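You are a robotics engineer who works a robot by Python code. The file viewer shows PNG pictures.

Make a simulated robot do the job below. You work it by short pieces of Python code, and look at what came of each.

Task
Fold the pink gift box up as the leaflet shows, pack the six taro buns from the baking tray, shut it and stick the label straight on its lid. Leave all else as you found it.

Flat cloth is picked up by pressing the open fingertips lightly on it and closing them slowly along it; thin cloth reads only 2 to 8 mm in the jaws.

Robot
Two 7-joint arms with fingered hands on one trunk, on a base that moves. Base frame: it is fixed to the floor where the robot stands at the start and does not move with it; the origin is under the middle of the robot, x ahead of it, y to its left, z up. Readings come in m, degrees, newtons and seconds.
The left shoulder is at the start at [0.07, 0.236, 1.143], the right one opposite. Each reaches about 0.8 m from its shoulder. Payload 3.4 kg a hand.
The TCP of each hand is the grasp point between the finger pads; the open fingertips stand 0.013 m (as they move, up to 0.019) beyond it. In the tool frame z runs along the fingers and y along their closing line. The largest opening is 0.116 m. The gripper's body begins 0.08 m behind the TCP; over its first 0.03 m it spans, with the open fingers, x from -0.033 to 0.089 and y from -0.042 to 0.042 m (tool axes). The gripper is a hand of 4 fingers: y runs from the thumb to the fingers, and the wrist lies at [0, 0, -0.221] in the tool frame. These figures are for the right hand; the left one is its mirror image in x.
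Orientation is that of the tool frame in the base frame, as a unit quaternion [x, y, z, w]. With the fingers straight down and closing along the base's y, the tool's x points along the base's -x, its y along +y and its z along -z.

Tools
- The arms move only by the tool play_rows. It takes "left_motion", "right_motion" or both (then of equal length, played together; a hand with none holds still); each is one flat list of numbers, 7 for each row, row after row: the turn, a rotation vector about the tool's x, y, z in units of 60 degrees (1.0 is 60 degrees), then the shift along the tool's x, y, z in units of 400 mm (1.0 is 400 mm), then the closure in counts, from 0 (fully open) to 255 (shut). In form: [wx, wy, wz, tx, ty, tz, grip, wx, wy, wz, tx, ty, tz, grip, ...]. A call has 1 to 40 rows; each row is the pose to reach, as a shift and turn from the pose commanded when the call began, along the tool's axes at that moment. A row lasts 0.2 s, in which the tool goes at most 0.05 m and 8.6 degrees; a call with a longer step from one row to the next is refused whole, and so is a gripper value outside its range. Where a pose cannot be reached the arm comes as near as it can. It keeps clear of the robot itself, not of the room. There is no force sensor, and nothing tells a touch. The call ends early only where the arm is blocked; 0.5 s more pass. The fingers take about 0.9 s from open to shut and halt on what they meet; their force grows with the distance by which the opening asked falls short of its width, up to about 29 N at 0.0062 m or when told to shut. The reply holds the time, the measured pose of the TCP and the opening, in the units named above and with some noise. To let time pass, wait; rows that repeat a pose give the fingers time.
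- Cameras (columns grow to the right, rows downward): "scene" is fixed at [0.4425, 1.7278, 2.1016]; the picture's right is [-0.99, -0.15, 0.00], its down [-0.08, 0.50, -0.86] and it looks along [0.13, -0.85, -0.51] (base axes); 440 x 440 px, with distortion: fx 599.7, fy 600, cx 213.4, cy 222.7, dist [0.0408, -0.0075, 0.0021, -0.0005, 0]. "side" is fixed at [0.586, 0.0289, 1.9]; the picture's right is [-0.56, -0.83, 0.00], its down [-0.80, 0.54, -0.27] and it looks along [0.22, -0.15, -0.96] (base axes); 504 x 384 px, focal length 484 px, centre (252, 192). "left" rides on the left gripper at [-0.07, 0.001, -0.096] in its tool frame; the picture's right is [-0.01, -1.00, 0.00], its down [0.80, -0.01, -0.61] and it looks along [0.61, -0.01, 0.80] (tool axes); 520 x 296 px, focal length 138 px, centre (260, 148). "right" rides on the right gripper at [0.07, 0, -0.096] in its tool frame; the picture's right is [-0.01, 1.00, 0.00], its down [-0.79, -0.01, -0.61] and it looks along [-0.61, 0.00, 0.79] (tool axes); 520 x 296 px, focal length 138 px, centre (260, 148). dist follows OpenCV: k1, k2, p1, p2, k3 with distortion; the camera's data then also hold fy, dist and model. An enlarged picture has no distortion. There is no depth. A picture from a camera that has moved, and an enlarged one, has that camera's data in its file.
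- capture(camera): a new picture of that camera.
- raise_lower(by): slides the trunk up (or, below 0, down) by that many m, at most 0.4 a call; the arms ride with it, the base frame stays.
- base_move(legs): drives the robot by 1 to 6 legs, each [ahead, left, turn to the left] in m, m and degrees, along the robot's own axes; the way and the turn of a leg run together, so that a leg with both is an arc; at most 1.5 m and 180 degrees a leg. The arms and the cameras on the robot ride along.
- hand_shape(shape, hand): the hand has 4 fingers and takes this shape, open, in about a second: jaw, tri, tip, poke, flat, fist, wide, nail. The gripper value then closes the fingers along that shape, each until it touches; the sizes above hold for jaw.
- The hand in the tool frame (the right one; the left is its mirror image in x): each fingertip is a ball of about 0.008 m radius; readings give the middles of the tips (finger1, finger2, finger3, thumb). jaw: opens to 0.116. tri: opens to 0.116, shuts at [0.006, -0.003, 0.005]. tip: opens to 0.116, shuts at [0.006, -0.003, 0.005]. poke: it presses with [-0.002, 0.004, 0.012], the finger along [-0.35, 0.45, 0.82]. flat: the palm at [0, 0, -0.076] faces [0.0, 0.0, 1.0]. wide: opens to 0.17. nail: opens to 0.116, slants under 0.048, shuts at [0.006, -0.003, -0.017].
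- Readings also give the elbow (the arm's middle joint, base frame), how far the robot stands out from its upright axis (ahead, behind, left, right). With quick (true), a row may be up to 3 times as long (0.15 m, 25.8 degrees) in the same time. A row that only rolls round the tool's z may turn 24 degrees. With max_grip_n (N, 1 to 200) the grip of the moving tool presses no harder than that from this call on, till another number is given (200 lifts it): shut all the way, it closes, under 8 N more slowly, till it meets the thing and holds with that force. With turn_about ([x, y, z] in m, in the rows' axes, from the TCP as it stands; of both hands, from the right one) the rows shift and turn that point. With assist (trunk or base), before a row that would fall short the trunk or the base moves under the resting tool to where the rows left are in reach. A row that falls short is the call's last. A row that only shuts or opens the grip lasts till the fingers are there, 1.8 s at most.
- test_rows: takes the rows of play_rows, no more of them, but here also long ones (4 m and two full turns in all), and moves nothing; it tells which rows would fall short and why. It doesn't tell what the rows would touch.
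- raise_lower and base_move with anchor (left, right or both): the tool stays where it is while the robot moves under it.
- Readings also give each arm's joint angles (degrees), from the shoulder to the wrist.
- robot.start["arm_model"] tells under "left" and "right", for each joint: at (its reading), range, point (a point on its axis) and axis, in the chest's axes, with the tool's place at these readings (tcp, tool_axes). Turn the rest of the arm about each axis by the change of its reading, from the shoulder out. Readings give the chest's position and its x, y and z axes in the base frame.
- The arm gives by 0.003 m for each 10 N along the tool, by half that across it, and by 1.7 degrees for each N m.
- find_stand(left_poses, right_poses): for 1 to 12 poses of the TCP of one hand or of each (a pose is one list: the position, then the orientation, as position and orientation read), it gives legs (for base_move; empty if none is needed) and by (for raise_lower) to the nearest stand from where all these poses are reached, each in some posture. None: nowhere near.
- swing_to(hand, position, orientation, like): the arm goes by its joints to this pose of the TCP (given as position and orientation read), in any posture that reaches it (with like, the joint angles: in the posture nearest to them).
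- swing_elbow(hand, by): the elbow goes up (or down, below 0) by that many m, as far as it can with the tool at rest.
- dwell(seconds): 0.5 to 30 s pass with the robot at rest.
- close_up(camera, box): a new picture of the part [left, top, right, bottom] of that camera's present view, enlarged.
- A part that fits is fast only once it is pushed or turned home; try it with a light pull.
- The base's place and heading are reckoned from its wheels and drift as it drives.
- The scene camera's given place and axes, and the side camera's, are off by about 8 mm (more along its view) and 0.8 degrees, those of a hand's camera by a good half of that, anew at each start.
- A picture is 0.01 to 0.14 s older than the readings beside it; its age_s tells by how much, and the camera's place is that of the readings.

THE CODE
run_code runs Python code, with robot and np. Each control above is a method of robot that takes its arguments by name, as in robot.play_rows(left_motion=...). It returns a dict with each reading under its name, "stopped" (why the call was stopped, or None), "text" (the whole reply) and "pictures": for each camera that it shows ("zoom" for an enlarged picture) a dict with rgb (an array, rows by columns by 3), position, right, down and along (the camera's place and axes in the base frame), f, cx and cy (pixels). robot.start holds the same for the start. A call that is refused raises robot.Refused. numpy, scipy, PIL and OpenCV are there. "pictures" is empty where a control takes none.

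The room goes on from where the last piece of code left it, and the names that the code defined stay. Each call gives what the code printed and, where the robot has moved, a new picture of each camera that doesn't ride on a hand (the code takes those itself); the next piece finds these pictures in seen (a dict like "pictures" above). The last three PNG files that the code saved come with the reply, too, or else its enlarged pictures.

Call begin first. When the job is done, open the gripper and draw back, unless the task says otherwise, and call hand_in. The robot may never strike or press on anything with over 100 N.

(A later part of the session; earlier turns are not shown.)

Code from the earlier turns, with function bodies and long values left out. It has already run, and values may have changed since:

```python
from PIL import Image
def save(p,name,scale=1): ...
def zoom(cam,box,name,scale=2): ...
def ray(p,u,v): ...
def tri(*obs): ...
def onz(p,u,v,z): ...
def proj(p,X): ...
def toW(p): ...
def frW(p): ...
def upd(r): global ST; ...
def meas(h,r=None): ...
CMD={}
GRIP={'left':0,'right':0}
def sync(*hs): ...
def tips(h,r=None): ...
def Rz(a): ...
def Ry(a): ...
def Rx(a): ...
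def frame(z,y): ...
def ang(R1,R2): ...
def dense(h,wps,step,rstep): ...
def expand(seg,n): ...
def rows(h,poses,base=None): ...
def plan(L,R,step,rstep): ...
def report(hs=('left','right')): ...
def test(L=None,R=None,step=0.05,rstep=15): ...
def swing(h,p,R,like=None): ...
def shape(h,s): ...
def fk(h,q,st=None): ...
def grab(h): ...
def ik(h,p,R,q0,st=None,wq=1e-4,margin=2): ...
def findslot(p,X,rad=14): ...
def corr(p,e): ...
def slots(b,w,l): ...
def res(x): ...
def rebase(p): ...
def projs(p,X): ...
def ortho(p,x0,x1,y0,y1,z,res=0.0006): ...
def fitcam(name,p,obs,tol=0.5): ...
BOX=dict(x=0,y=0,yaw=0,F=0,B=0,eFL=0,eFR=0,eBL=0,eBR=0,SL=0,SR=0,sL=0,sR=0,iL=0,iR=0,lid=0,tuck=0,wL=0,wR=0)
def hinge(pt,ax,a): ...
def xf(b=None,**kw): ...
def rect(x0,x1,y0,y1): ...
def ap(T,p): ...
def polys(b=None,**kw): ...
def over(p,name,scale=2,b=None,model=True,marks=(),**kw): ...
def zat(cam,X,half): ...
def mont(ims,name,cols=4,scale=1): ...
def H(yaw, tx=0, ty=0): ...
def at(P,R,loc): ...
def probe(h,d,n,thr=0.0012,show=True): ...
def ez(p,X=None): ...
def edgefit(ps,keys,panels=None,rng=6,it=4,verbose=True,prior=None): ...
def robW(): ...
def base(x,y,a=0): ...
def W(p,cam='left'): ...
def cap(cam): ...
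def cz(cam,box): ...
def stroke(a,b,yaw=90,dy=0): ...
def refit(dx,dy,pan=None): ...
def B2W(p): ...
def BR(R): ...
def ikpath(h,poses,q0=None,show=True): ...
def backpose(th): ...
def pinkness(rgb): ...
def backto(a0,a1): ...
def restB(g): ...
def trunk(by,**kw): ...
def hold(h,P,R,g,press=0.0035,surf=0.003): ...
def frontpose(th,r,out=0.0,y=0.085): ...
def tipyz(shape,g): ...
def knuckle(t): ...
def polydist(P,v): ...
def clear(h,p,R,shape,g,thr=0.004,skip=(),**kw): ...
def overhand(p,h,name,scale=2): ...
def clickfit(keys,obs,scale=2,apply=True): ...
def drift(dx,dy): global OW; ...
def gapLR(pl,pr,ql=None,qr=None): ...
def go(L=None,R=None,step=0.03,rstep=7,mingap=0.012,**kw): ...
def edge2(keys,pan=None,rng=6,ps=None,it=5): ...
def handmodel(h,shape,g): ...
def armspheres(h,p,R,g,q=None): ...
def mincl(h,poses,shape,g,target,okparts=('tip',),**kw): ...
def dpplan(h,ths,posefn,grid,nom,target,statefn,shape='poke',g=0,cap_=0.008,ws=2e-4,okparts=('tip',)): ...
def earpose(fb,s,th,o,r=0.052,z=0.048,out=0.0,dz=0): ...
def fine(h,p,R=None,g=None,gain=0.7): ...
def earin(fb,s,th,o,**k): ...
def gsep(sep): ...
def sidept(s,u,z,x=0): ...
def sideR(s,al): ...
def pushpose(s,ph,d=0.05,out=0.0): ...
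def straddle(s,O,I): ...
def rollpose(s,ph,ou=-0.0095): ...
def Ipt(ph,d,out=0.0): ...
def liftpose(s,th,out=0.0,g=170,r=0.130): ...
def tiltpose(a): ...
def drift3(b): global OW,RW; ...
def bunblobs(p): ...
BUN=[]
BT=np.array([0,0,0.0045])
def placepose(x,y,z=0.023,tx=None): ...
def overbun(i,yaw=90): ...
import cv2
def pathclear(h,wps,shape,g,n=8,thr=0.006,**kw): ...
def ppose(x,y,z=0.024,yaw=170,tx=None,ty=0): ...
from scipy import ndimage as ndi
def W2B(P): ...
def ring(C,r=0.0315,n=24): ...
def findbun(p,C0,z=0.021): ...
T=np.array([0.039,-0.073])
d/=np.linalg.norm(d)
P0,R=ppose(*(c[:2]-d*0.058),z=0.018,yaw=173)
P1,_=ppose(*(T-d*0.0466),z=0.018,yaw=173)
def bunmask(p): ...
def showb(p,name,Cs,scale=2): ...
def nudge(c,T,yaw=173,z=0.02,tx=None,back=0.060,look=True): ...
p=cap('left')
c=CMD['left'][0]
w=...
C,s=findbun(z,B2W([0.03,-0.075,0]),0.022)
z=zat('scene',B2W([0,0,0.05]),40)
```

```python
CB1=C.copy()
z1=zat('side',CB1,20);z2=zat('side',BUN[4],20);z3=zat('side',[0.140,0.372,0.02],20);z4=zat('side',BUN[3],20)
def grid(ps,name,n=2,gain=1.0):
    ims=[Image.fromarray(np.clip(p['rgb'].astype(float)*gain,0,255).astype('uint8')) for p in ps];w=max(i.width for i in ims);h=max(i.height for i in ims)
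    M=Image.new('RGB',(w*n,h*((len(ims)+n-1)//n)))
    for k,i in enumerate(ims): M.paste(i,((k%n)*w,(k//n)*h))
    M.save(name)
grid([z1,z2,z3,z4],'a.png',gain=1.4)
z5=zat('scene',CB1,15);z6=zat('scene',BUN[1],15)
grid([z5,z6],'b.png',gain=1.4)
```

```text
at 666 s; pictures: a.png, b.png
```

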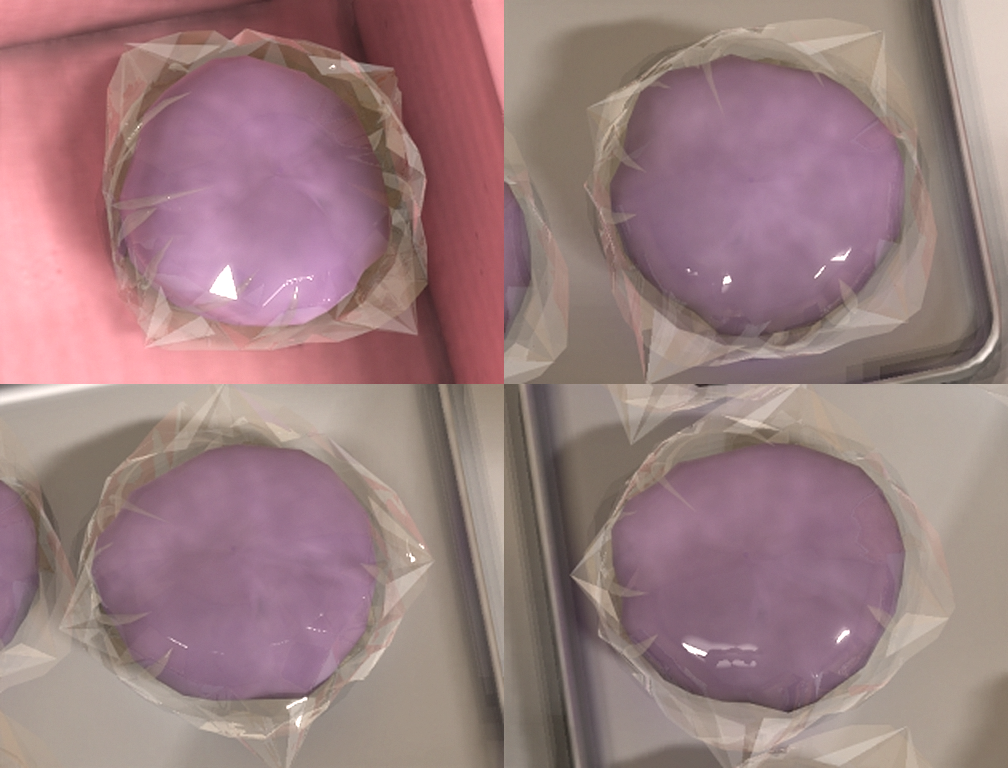

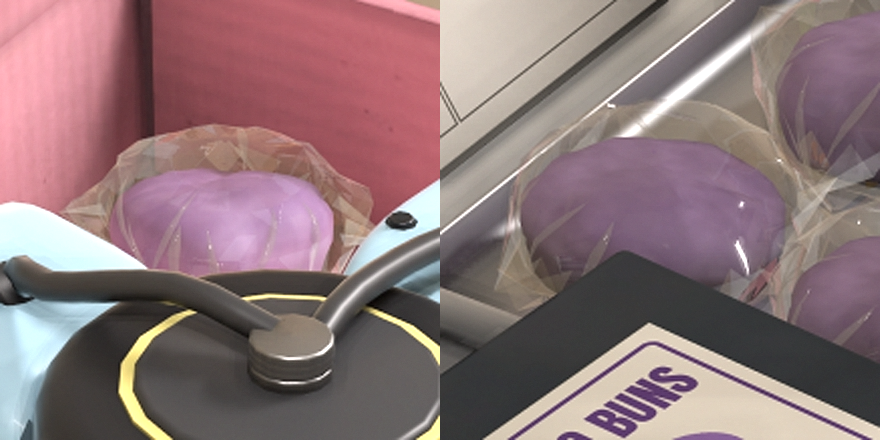

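```python
z=zat('side',[0.08,0.41,0.02],60)
for i,C0 in ((0,[0.14,0.373]),(1,BUN[1]),(3,BUN[3]),(4,BUN[4]),(5,BUN[5])):
    C,s=findbun(z,C0,0.020);BUN[i]=C;print(i,C,round(s,2))
def pickpose(X,z=0.017,yaw=90,ty=0,tx=0):
    R=H(yaw,tx,ty);return at(np.array([X[0],X[1],z]),R,BT),R
def hover(i,z=0.017,yaw=90,ty=0,g=None):
    g=gsep(0.086) if g is None else g
    P,R=pickpose(BUN[i],z,yaw,ty)
    go(L=[(P+[0,0,0.09],R,g)],quiet=True);fine('left',P+[0,0,0.034],R);upd(robot.dwell(seconds=0.5));report(['left']);print(tips('left').mean(0)-BUN[i])
    return P,R
P,R=hover(0,0.017,90,-13)
p=cap('left');C,s=findbun(p,BUN[0],0.020);print(C,s);showb(p,'a.png',[BUN[0]])
z=zat('scene',BUN[0],35);showb(z,'b.png',[BUN[0]])
```

```text
0 [0.141 0.375 0.02 ] 0.88
1 [0.1583 0.4512 0.02  ] 0.86
3 [0.0811 0.4514 0.02  ] 0.86
4 [0.0033 0.3665 0.02  ] 0.87
5 [0.0044 0.4507 0.02  ] 0.8
left p [0.1413 0.376  0.0568] err mm [ 0.3 -0.   1.4] rot 0.4 gap 0.0688 q [92.9, 38.1, -114.8, 66.7, -65.2, 64.7, 20.3] elb [-0.13  0.53  0.37]
[ 0.0002 -0.0001  0.0324]
[0.136 0.376 0.02 ] 0.48541587349124093
at 670 s; pictures: scene, side, a.png, b.png
```

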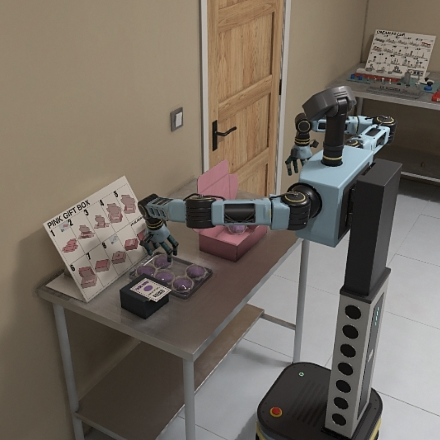

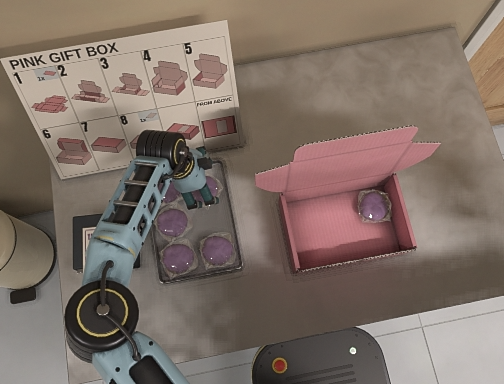

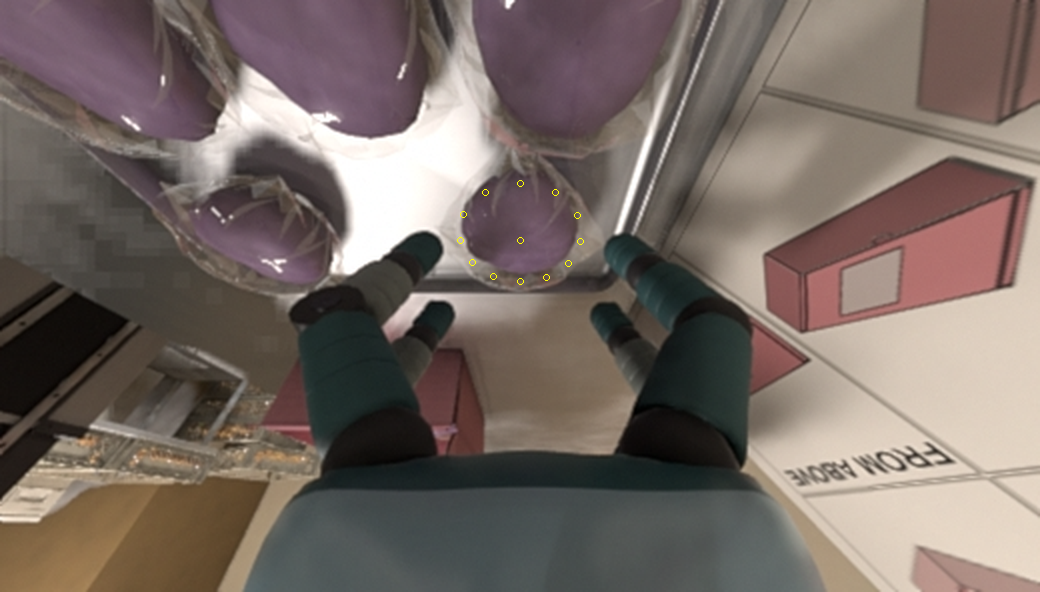

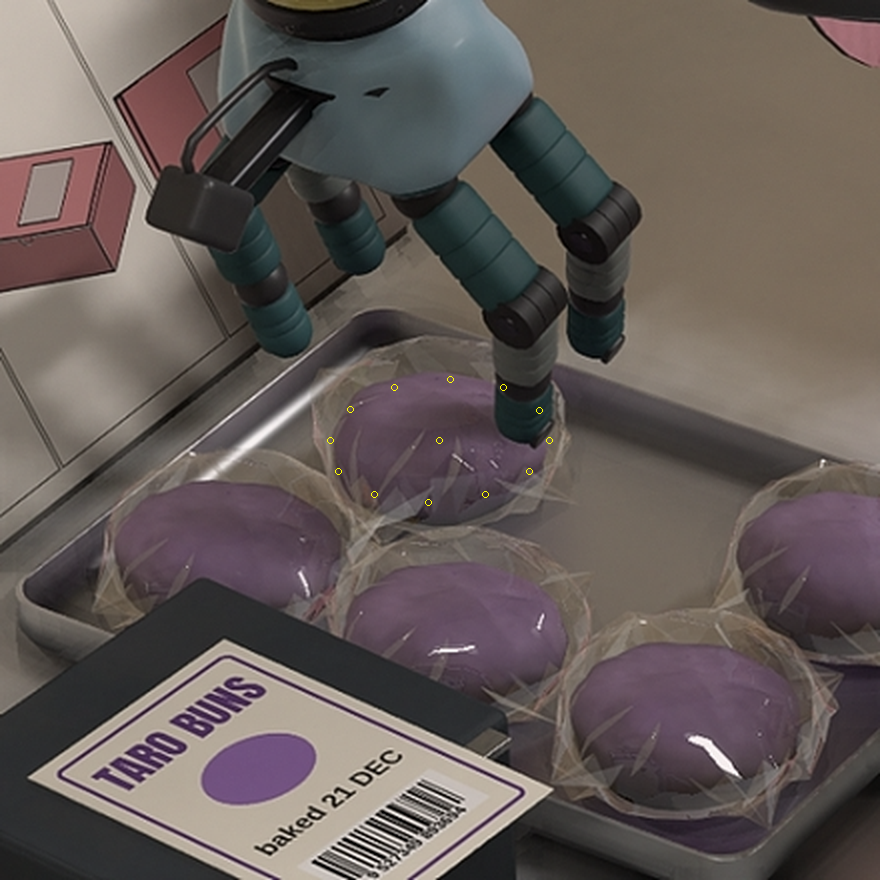

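```python
P=P+[0,0.001,-0.001]
go(L=[(P,R)],step=0.008);print(tips('left'))
z1=zat('scene',BUN[0],25)
go(L=[(None,None,gsep(0.067))]);print(tips('left'))
z2=zat('scene',BUN[0],25)
go(L=[(P+[0,0,0.015],R)],step=0.005);upd(robot.dwell(seconds=1.0));print(tips('left'))
z3=zat('scene',BUN[0],25)
grid([z1,z2,z3],'a.png',n=3,gain=1.3)
z=cz('left',[190,90,330,170]); save(z,'b.png',2)
```

```text
left p [0.1418 0.3783 0.0227] err mm [0.8 1.3 2.3] rot 0.4 gap 0.0688 q [89.9, 35.9, -117.3, 62.9, -63.1, 61.1, 17.4] elb [-0.13  0.52  0.36]
[[0.0994 0.3956 0.0139]
 [0.0997 0.359  0.0226]
 [0.184  0.3591 0.0231]
 [0.1838 0.3949 0.0135]]
left p [0.1416 0.3785 0.0227] err mm [0.6 1.5 2.3] rot 0.3 gap 0.0532 q [90.0, 36.0, -117.3, 63.1, -63.2, 61.0, 17.5] elb [-0.13  0.52  0.36]
[[0.1048 0.3964 0.0145]
 [0.1088 0.3589 0.0224]
 [0.1757 0.3596 0.0231]
 [0.1766 0.3949 0.0147]]
left p [0.1423 0.3792 0.0369] err mm [1.3 2.1 1.5] rot 0.4 gap 0.0476 q [91.7, 36.6, -117.1, 64.5, -63.3, 62.4, 18.5] elb [-0.13  0.52  0.36]
[[0.1092 0.3966 0.0276]
 [0.111  0.3591 0.0362]
 [0.1755 0.3599 0.0358]
 [0.1741 0.3952 0.0268]]
at 676 s; pictures: scene, side, a.png, b.png
```

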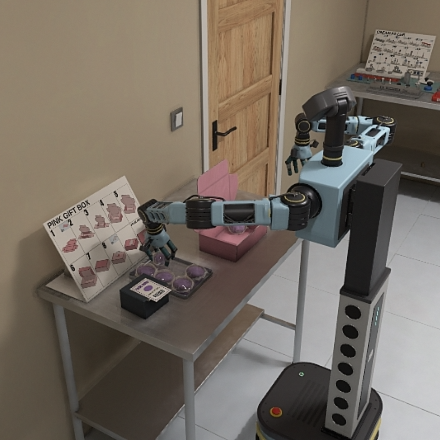

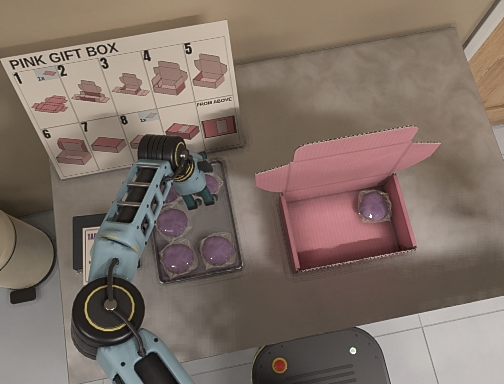

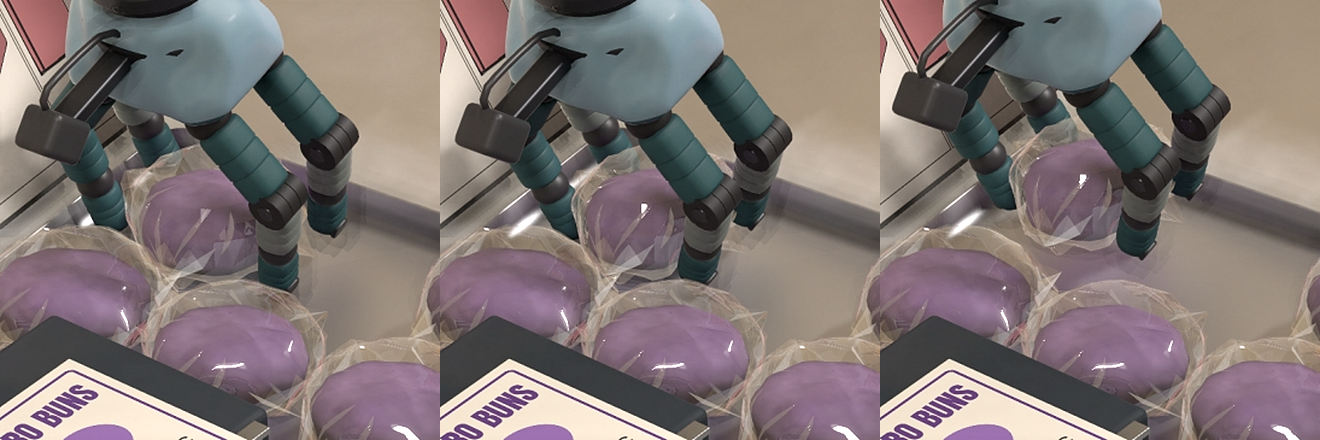

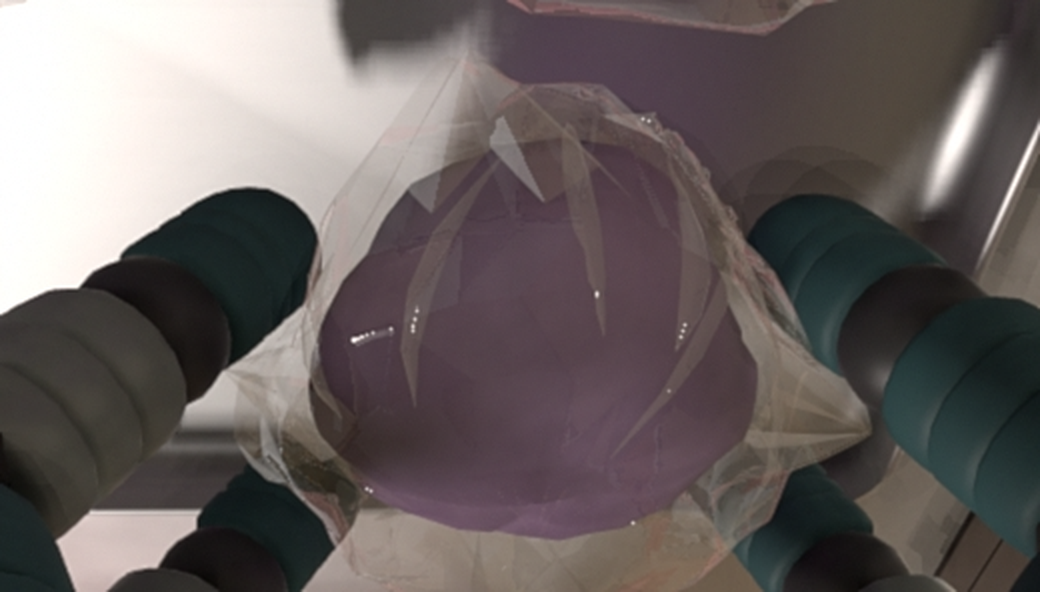

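```python
go(L=[(None,None,gsep(0.072))]);upd(robot.dwell(seconds=1.5));print(tips('left'))
z3=zat('scene',BUN[0],25)
go(L=[(P+[0,0,0.03],R)],step=0.008);upd(robot.dwell(seconds=1.0))
z4=zat('scene',BUN[0],25)
grid([z3,z4],'a.png',n=2,gain=1.3)
z=cz('left',[190,90,330,170]); save(z,'b.png',2)
```

```text
left p [0.1425 0.3792 0.0369] err mm [1.5 2.1 1.5] rot 0.4 gap 0.0561 q [91.7, 36.6, -117.0, 64.4, -63.3, 62.4, 18.4] elb [-0.13  0.52  0.36]
[[0.111  0.3957 0.0276]
 [0.1105 0.3591 0.0361]
 [0.1749 0.3605 0.0366]
 [0.1733 0.3959 0.0274]]
left p [0.1409 0.3785 0.0519] err mm [-0.1  1.5  1.5] rot 0.4 gap 0.0476 q [93.5, 37.7, -116.9, 66.2, -63.5, 63.7, 19.3] elb [-0.13  0.52  0.38]
at 682 s; pictures: scene, side, a.png, b.png
```

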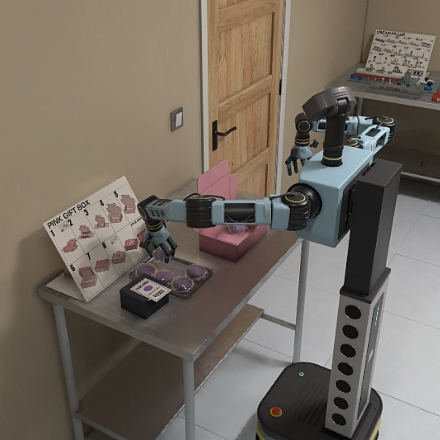

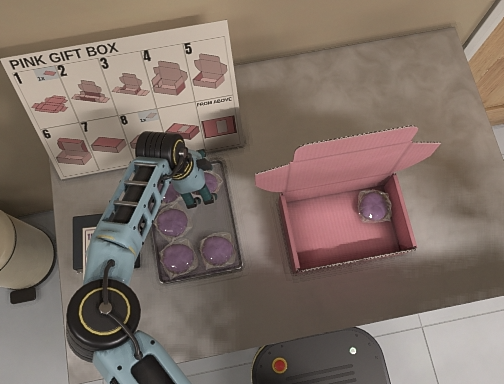

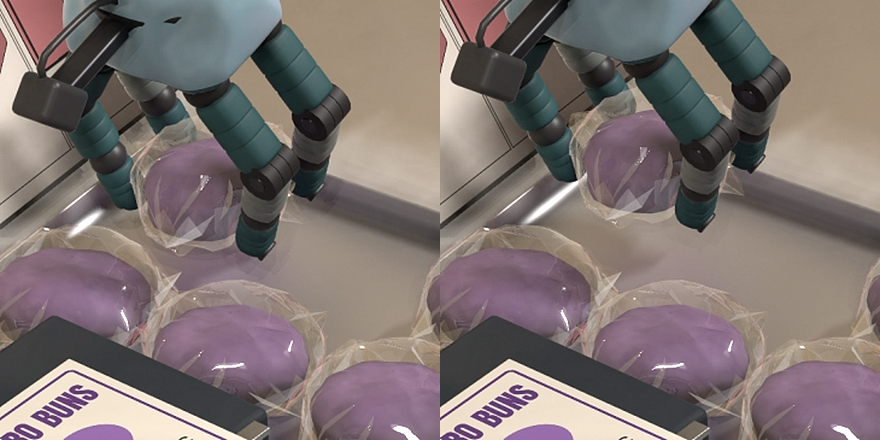

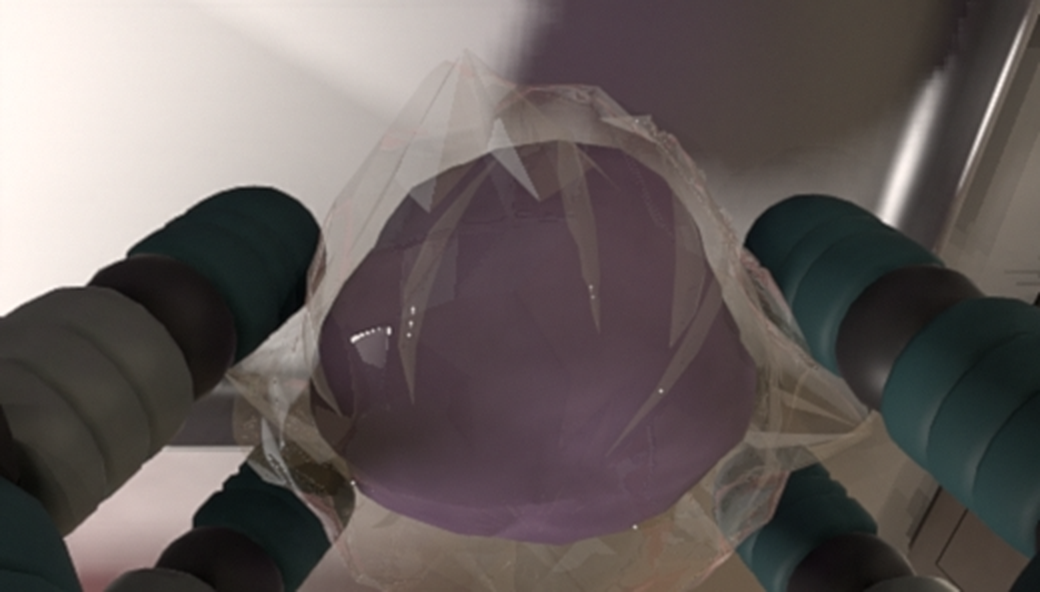

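```python
go(L=[(P+[0,0,0.008],R)],step=0.01,quiet=True)
go(L=[(None,None,gsep(0.076))],max_grip_n=1)
for k in range(3):
    r=upd(robot.dwell(seconds=0.7));t=tips('left');print(round(t[3,0]-t[0,0],4),round(t[2,0]-t[1,0],4))
z3=zat('scene',BUN[0],25)
go(L=[(P+[0,0,0.025],R)],step=0.008);upd(robot.dwell(seconds=1.0));t=tips('left');print(round(t[3,0]-t[0,0],4),round(t[2,0]-t[1,0],4))
z4=zat('scene',BUN[0],25)
grid([z3,z4],'a.png',n=2,gain=1.3)
z=cz('left',[190,90,330,170]); save(z,'b.png',2)
```

```text
left p [0.1417 0.3768 0.0303] err mm [ 0.7 -0.2  1.9] rot 0.4 gap 0.0609 q [90.7, 36.4, -116.8, 64.1, -63.7, 61.8, 18.3] elb [-0.13  0.52  0.36]
0.0757 0.0751
0.0757 0.0751
0.0757 0.0751
left p [0.1412 0.3782 0.0476] err mm [0.2 1.2 2.2] rot 0.4 gap 0.0589 q [92.7, 37.4, -116.5, 65.7, -63.9, 63.3, 19.2] elb [-0.14  0.52  0.37]
0.0757 0.0751
at 689 s; pictures: scene, side, a.png, b.png
```

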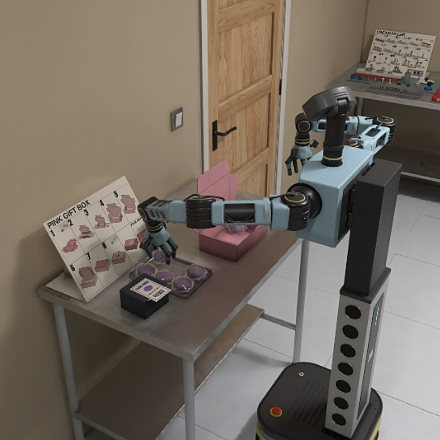

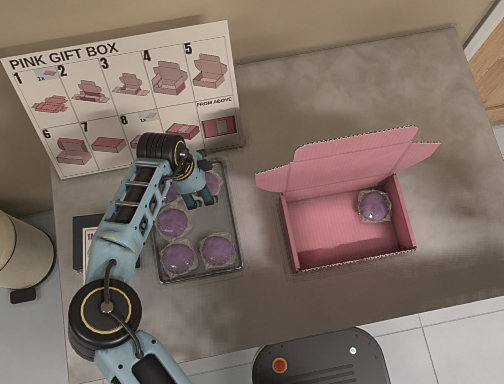

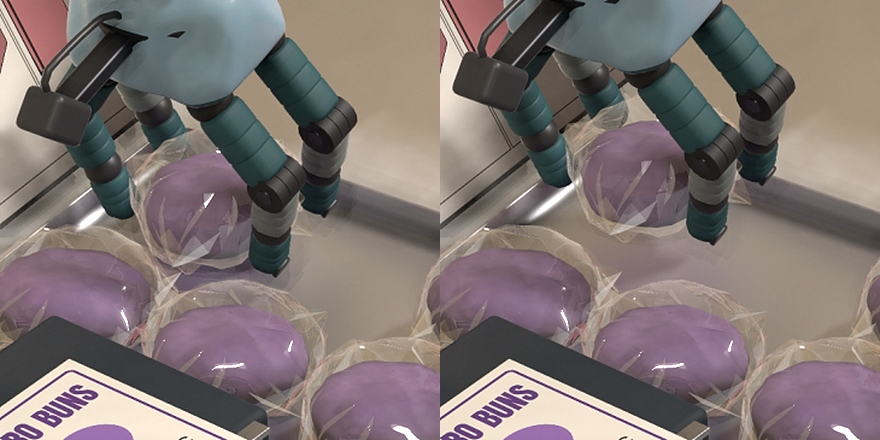

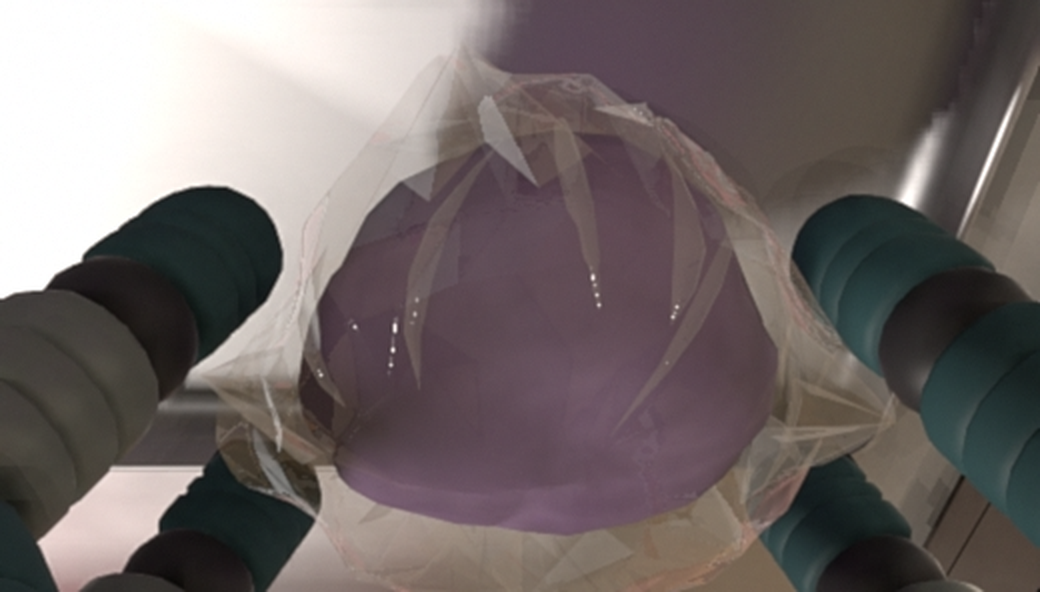

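```python
go(L=[(None,None,gsep(0.072))],max_grip_n=1)
for k in range(3): go(L=[(CMD['left'][0]+[0,0,0.003],R)],quiet=True);t=tips('left');print(round(t[3,0]-t[0,0],4),round(t[2,0]-t[1,0],4))
z=cz('left',[190,90,330,170]); save(z,'a.png',2)
Pb,Rb=ppose(0.036,0.038,z=0.021,yaw=172)
c=CMD['left'][0]
w=[([c[0]-0.01,c[1],0.10],R),([-0.01,0.33,0.135],Rz(20)@R),([-0.015,0.17,0.135],Rz(60)@R),(Pb+[-0.025,0,0.10],Rb),(Pb+[-0.008,0,0.035],Rb),(Pb,Rb)]
print(pathclear('left',w,'jaw',GRIP['left']),clear('left',Pb,Rb,'jaw',gsep(0.088)))
_=ikpath('left',w)
```

```text
left p [0.1412 0.3783 0.0474] err mm [0.2 1.3 2. ] rot 0.4 gap 0.0589 q [92.6, 37.4, -116.5, 65.6, -63.8, 63.3, 19.2] elb [-0.14  0.52  0.37]
0.0738 0.0732
0.0738 0.0732
0.0738 0.0732
{'bot:tip+': 4.6} {}
[  99.   41. -116.   72.  -64.   68.   23.] 0.0 0.0 elb [-0.14  0.53  0.4 ]
[ 111.   62. -118.  121.  -82.   65.   74.] 0.0 0.0 elb [-0.22  0.6   0.41]
[ 108.   28. -112.  117.  -92.   64.  148.] 0.0 0.0 elb [-0.12  0.48  0.44]
[ 106.   14. -111.  103.  -92.   69.  169.] 0.0 0.0 elb [-0.1   0.42  0.44]
[  99.   11. -117.   97.  -98.   63.  168.] 0.0 0.0 elb [-0.09  0.4   0.4 ]
[  95.    9. -119.   92. -100.   60.  168.] 0.0 0.0 elb [-0.09  0.39  0.38]
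at 691 s; pictures: scene, side, a.png
```

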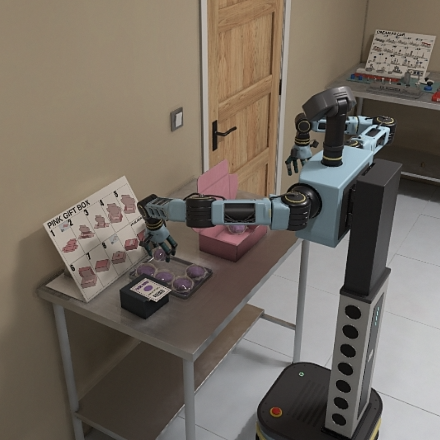

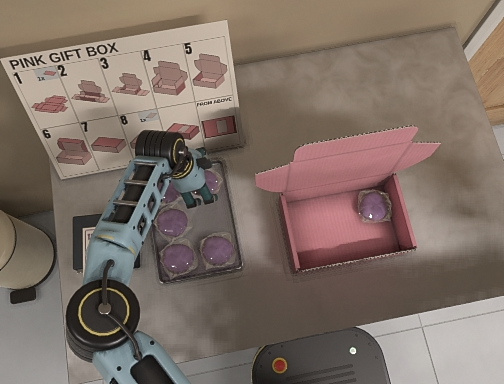

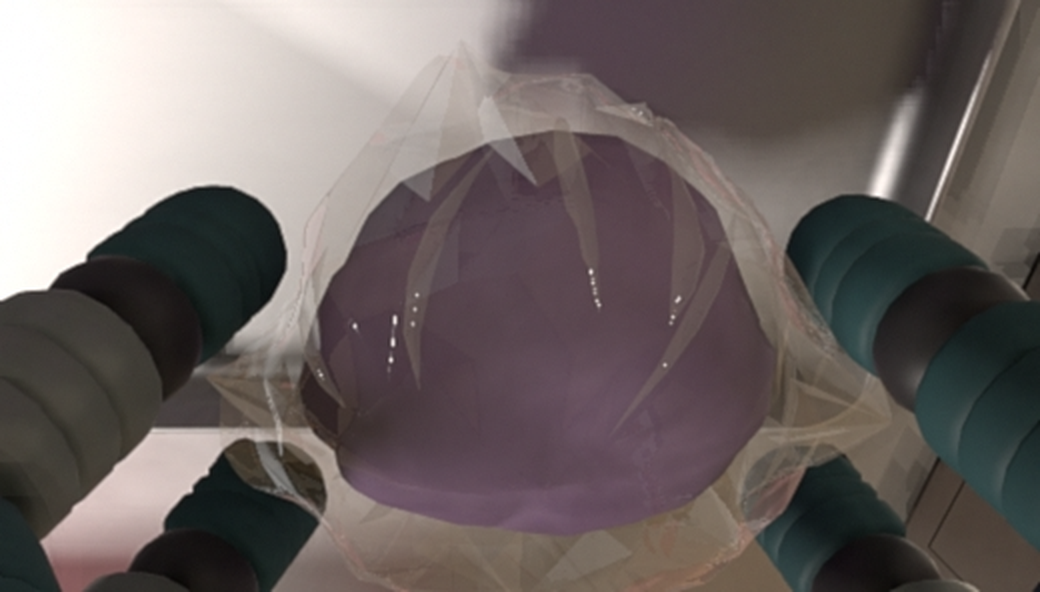

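```python
def carry(x,y,yaw=168,tx=None,z=0.021,gopen=None,pre=None):
    gopen=gsep(0.088) if gopen is None else gopen
    Pb,Rb=ppose(x,y,z=z,yaw=yaw,tx=tx);c,R=CMD['left'];ax=-Rb[:,2]
    w=[([min(c[0],0.13),c[1],0.10],R),([-0.01,0.33,0.135],Rz(20)@R),([-0.015,max(0.17,Pb[1]),0.135],Rz(55)@R),(Pb+ax*0.105,Rb),(Pb+ax*0.035,Rb),(Pb,Rb)]
    cl=pathclear('left',w,'jaw',GRIP['left'],thr=0.002),clear('left',Pb,Rb,'jaw',gopen,thr=0.002);print(cl)
    go(L=w[:-1],step=0.016,rstep=5,quiet=True)
    fine('left',Pb+ax*0.02,Rb);report(['left'])
    return Pb,Rb
def setdown(Pb,Rb,gopen=None):
    gopen=gsep(0.088) if gopen is None else gopen
    go(L=[(Pb,Rb)],step=0.006,quiet=True);go(L=[(None,None,gopen)],quiet=True);print(tips('left'))
    p1=cap('left')
    go(L=[(Pb-Rb[:,2]*0.045,Rb)],step=0.01,quiet=True)
    return p1,cap('left')
Pb,Rb=carry(0.036,0.038)
p0=cap('left');z0=zat('scene',B2W([0,0,0.05]),40)
save(p0,'a.png',2);save(z0,'b.png',2)
```

```text
({}, {})
left p [0.0339 0.1343 0.044 ] err mm [-0.4 -0.8 -0.9] rot 0.2 gap 0.057 q [102.9, 7.4, -123.9, 95.4, -93.9, 55.8, 165.8] elb [-0.09  0.39  0.42]
at 700 s; pictures: scene, side, a.png, b.png
```

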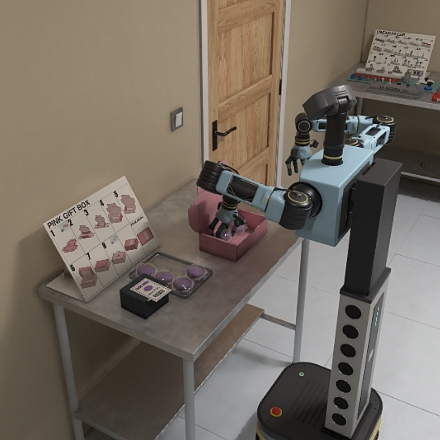

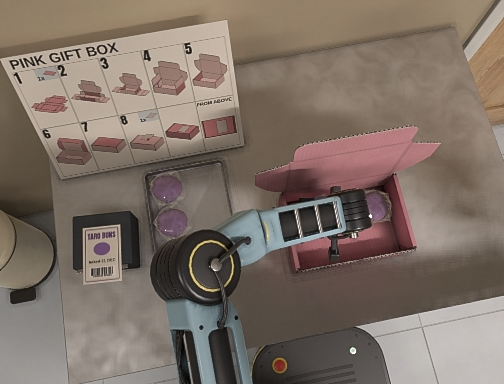

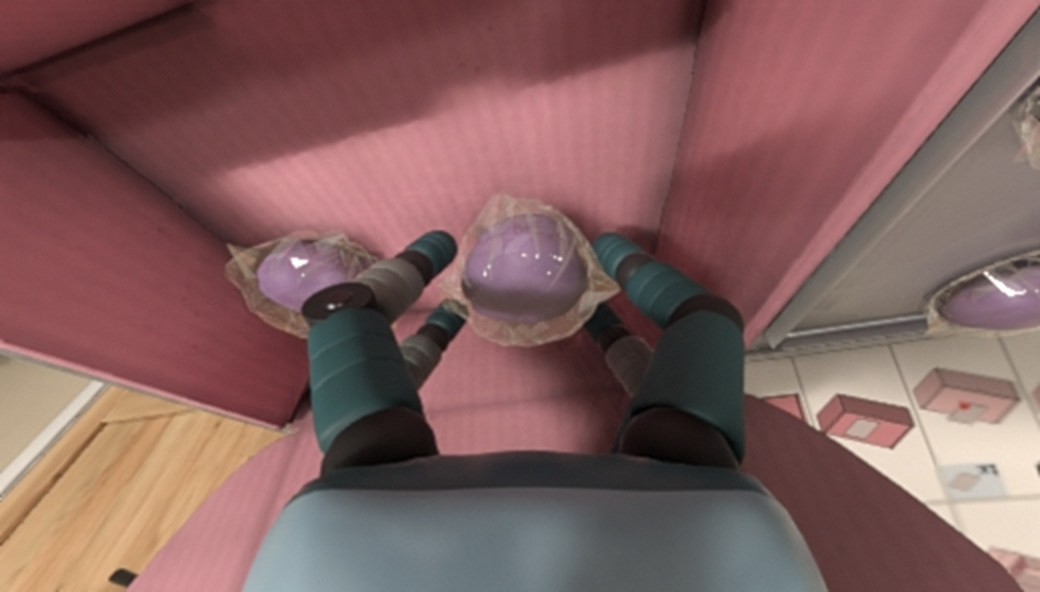

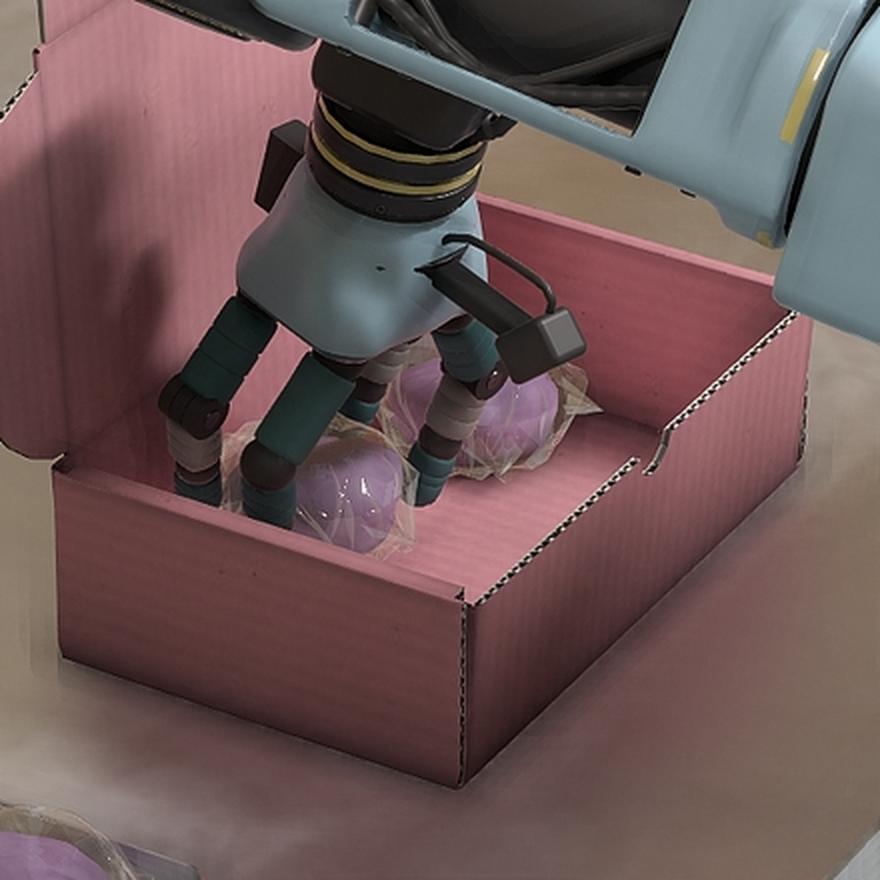

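```python
p1,p2=setdown(Pb,Rb)
C,s=findbun(p2,B2W([0.036,0.038,0]),0.022);print(W2B(C),s)
showb(p1,'a.png',[C,CB1]);showb(p2,'b.png',[C,CB1])
z0=zat('scene',B2W([0,0,0.05]),40);showb(z0,'c.png',[C,CB1])
```

```text
[[0.0128 0.0947 0.0133]
 [0.0483 0.087  0.0224]
 [0.0676 0.1724 0.0261]
 [0.0326 0.1814 0.018 ]]
[0.035 0.038 0.022] 0.5178419519474575
at 704 s; pictures: scene, side, a.png, b.png, c.png
```

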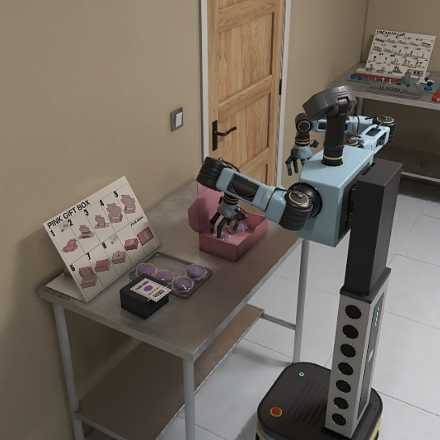

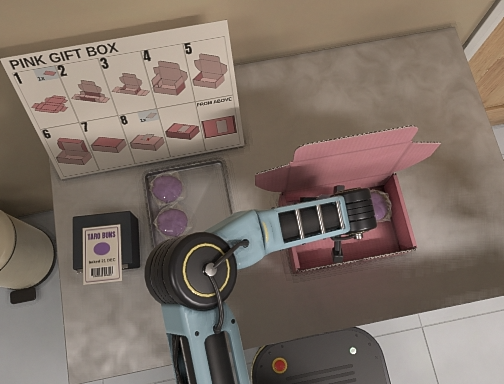

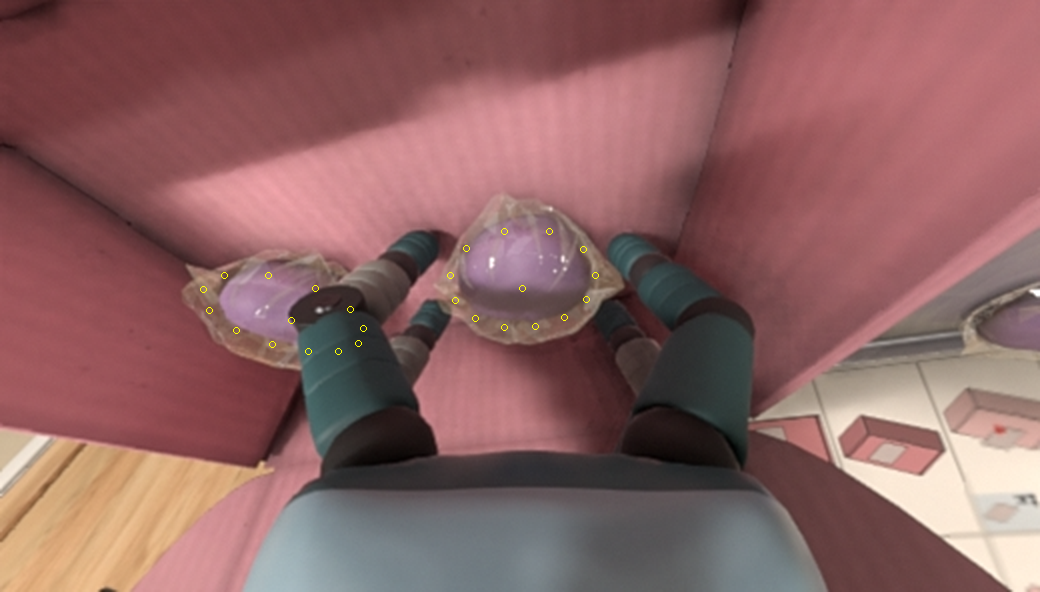

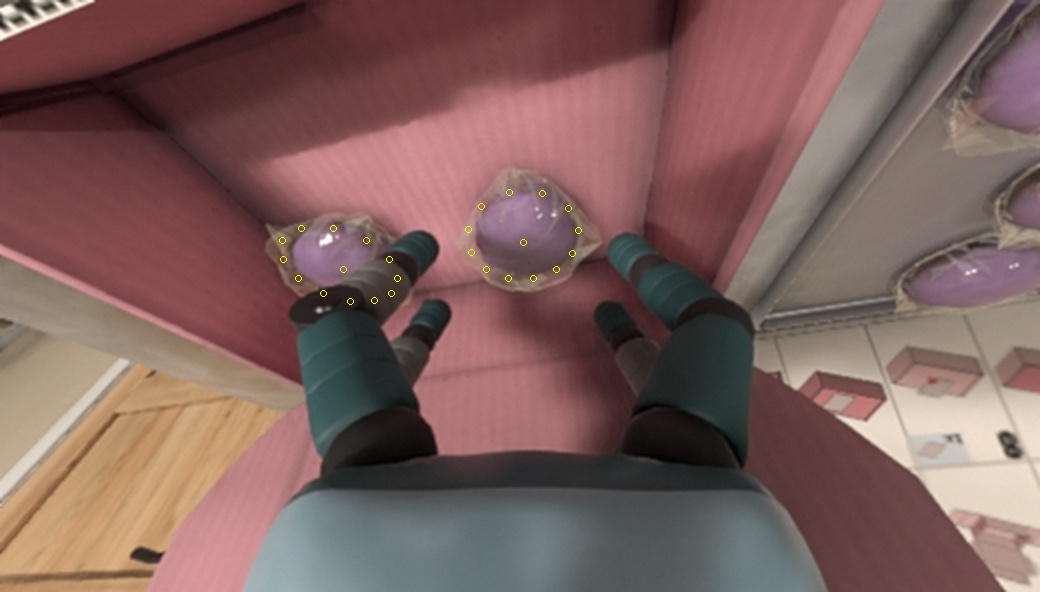

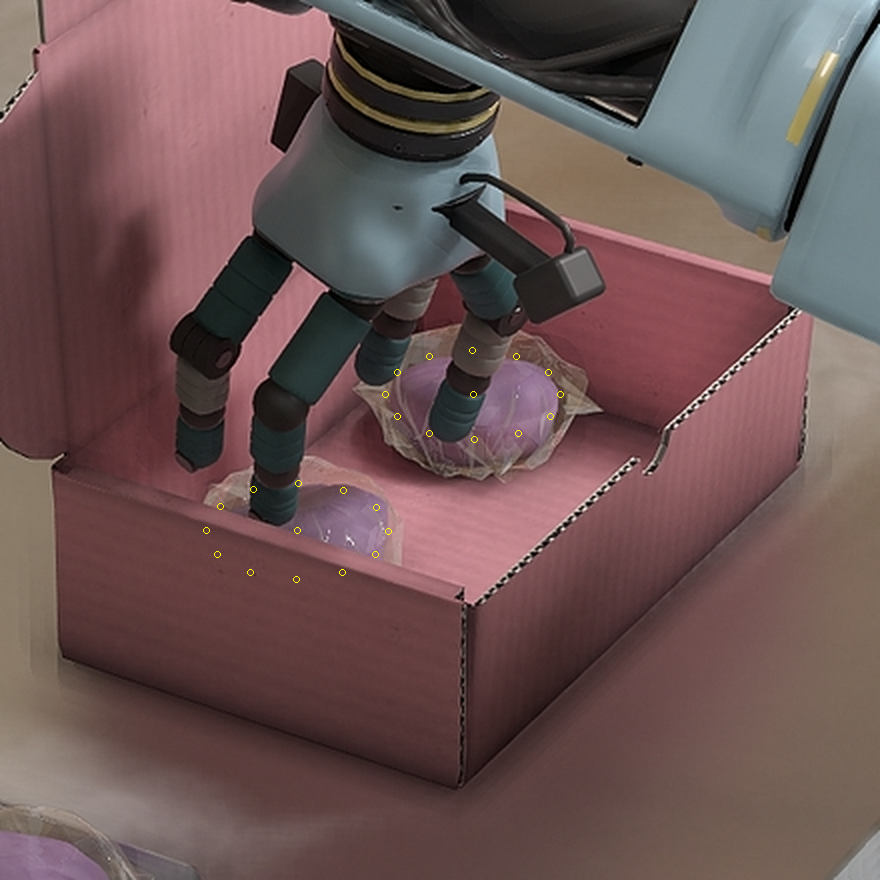

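```python
def nudge(c,T,yaw=170,z=0.02,tx=None,back=0.056,con=0.048,ty=0):
    c=np.array(c[:2]);T=np.array(T);d=(T-c);d/=np.linalg.norm(d)
    tx=(13 if T[0]>0 else 0) if tx is None else tx
    P0,R=ppose(*(c-d*back),z=z,yaw=yaw,tx=tx,ty=ty);P1,_=ppose(*(T-d*con),z=z,yaw=yaw,tx=tx,ty=ty);up=-R[:,2]*0.045
    w=[(P0+up,R,255),(P0,R),(P1,R),(P1-Rz(BOX['yaw'])@np.r_[d,0]*0.006,R),(P1-Rz(BOX['yaw'])@np.r_[d,0]*0.006+up,R)]
    cl=pathclear('left',w,'jaw',255,thr=0.002);print(cl);assert not cl
    if GRIP['left']<255: go(L=[(None,None,255)],quiet=True,max_grip_n=20)
    go(L=w[:1],step=0.02,quiet=True);fine('left',P0+up*0.8,R);go(L=w[1:3],step=0.008,quiet=True);print(W2B(tips('left').mean(0)));go(L=w[3:],step=0.012,quiet=True)
nudge([0.031,0.038],[0.039,0.072],yaw=168)
p=cap('left');showb(p,'a.png',[B2W([0.039,0.072,0.022]),CB1])
P0,R=ppose(-0.026,-0.071,z=0.02,yaw=88,tx=0)
print(clear('left',P0,R,'jaw',255,thr=0.008),clear('left',P0+[0.02,0,0],R,'jaw',255,thr=0.008));_=ikpath('left',[(P0+[0,0.05,0.05],H(130)),(P0+[0,0,0.05],R),(P0,R)])
```

```text
{}
[0.0283 0.0254 0.0208]
{'F:mid+': 5.8, 'F:prox+': 7.7} {}
[  99.    1. -113.   88.  -80.   68.  122.] 0.0 0.0 elb [-0.09  0.35  0.41]
[  95.   -8. -110.   76.  -80.   71.   78.] 0.0 0.0 elb [-0.09  0.31  0.39]
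[  90.  -10. -114.   73.  -83.   67.   78.] 0.0 0.0 elb [-0.1   0.3   0.36]
at 714 s; pictures: scene, side, a.png
```

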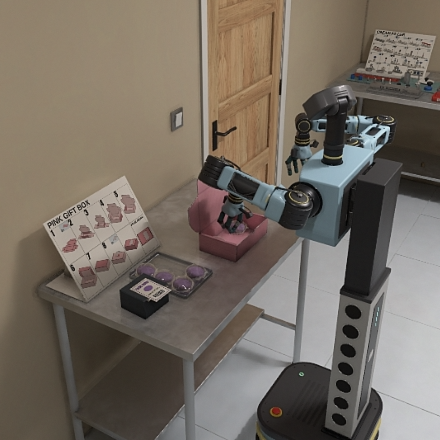

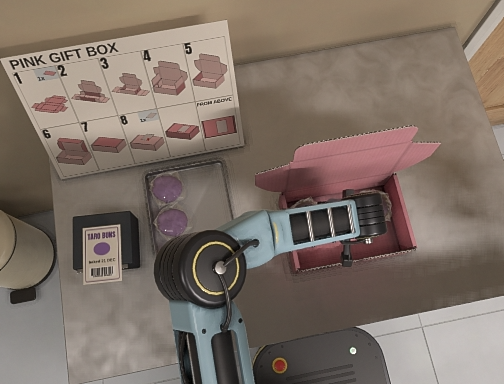

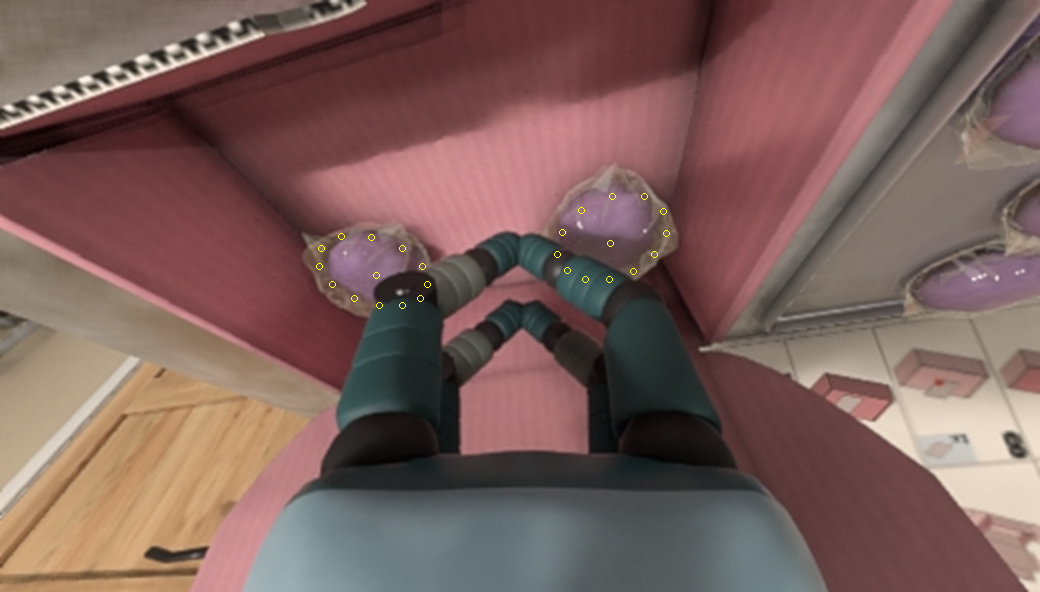

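```python
w=[(B2W([-0.01,-0.03,0.085]),BR(H(130,5)))];print(pathclear('left',w,'jaw',255));go(L=w,quiet=True)
nudge([0.030,-0.074],[0.040,-0.074],yaw=90,tx=0,back=0.057)
def out(y=0.52):
    c=CMD['left'][0]
    w=[([min(c[0],0.0),c[1],0.135],None),([-0.015,0.2,0.14],H(120)),([-0.03,0.36,0.14],H(100),gsep(0.088)),([-0.06,y,0.16],H(90))]
    print(pathclear('left',w,'jaw',GRIP['left']));go(L=w,step=0.04,rstep=8,quiet=True)
out()
INB=[np.array([0.04,-0.074,0.022]),np.array([0.039,0.072,0.022])]
def lookbox(name='a.png'):
    z=zat('side',B2W([0,0,0.03]),60)
    for i,c in enumerate(INB): C,s=findbun(z,B2W(c),0.022);INB[i]=W2B(C);print(i,INB[i],round(s,2))
    showb(z,name,[B2W(c) for c in INB]);return z
z=lookbox()
```

```text
{}
{}
[-0.0126 -0.0739  0.0205]
{}
0 [ 0.039 -0.073  0.022] 0.78
1 [0.0341 0.0689 0.022 ] 0.8
at 726 s; pictures: scene, side, a.png
```

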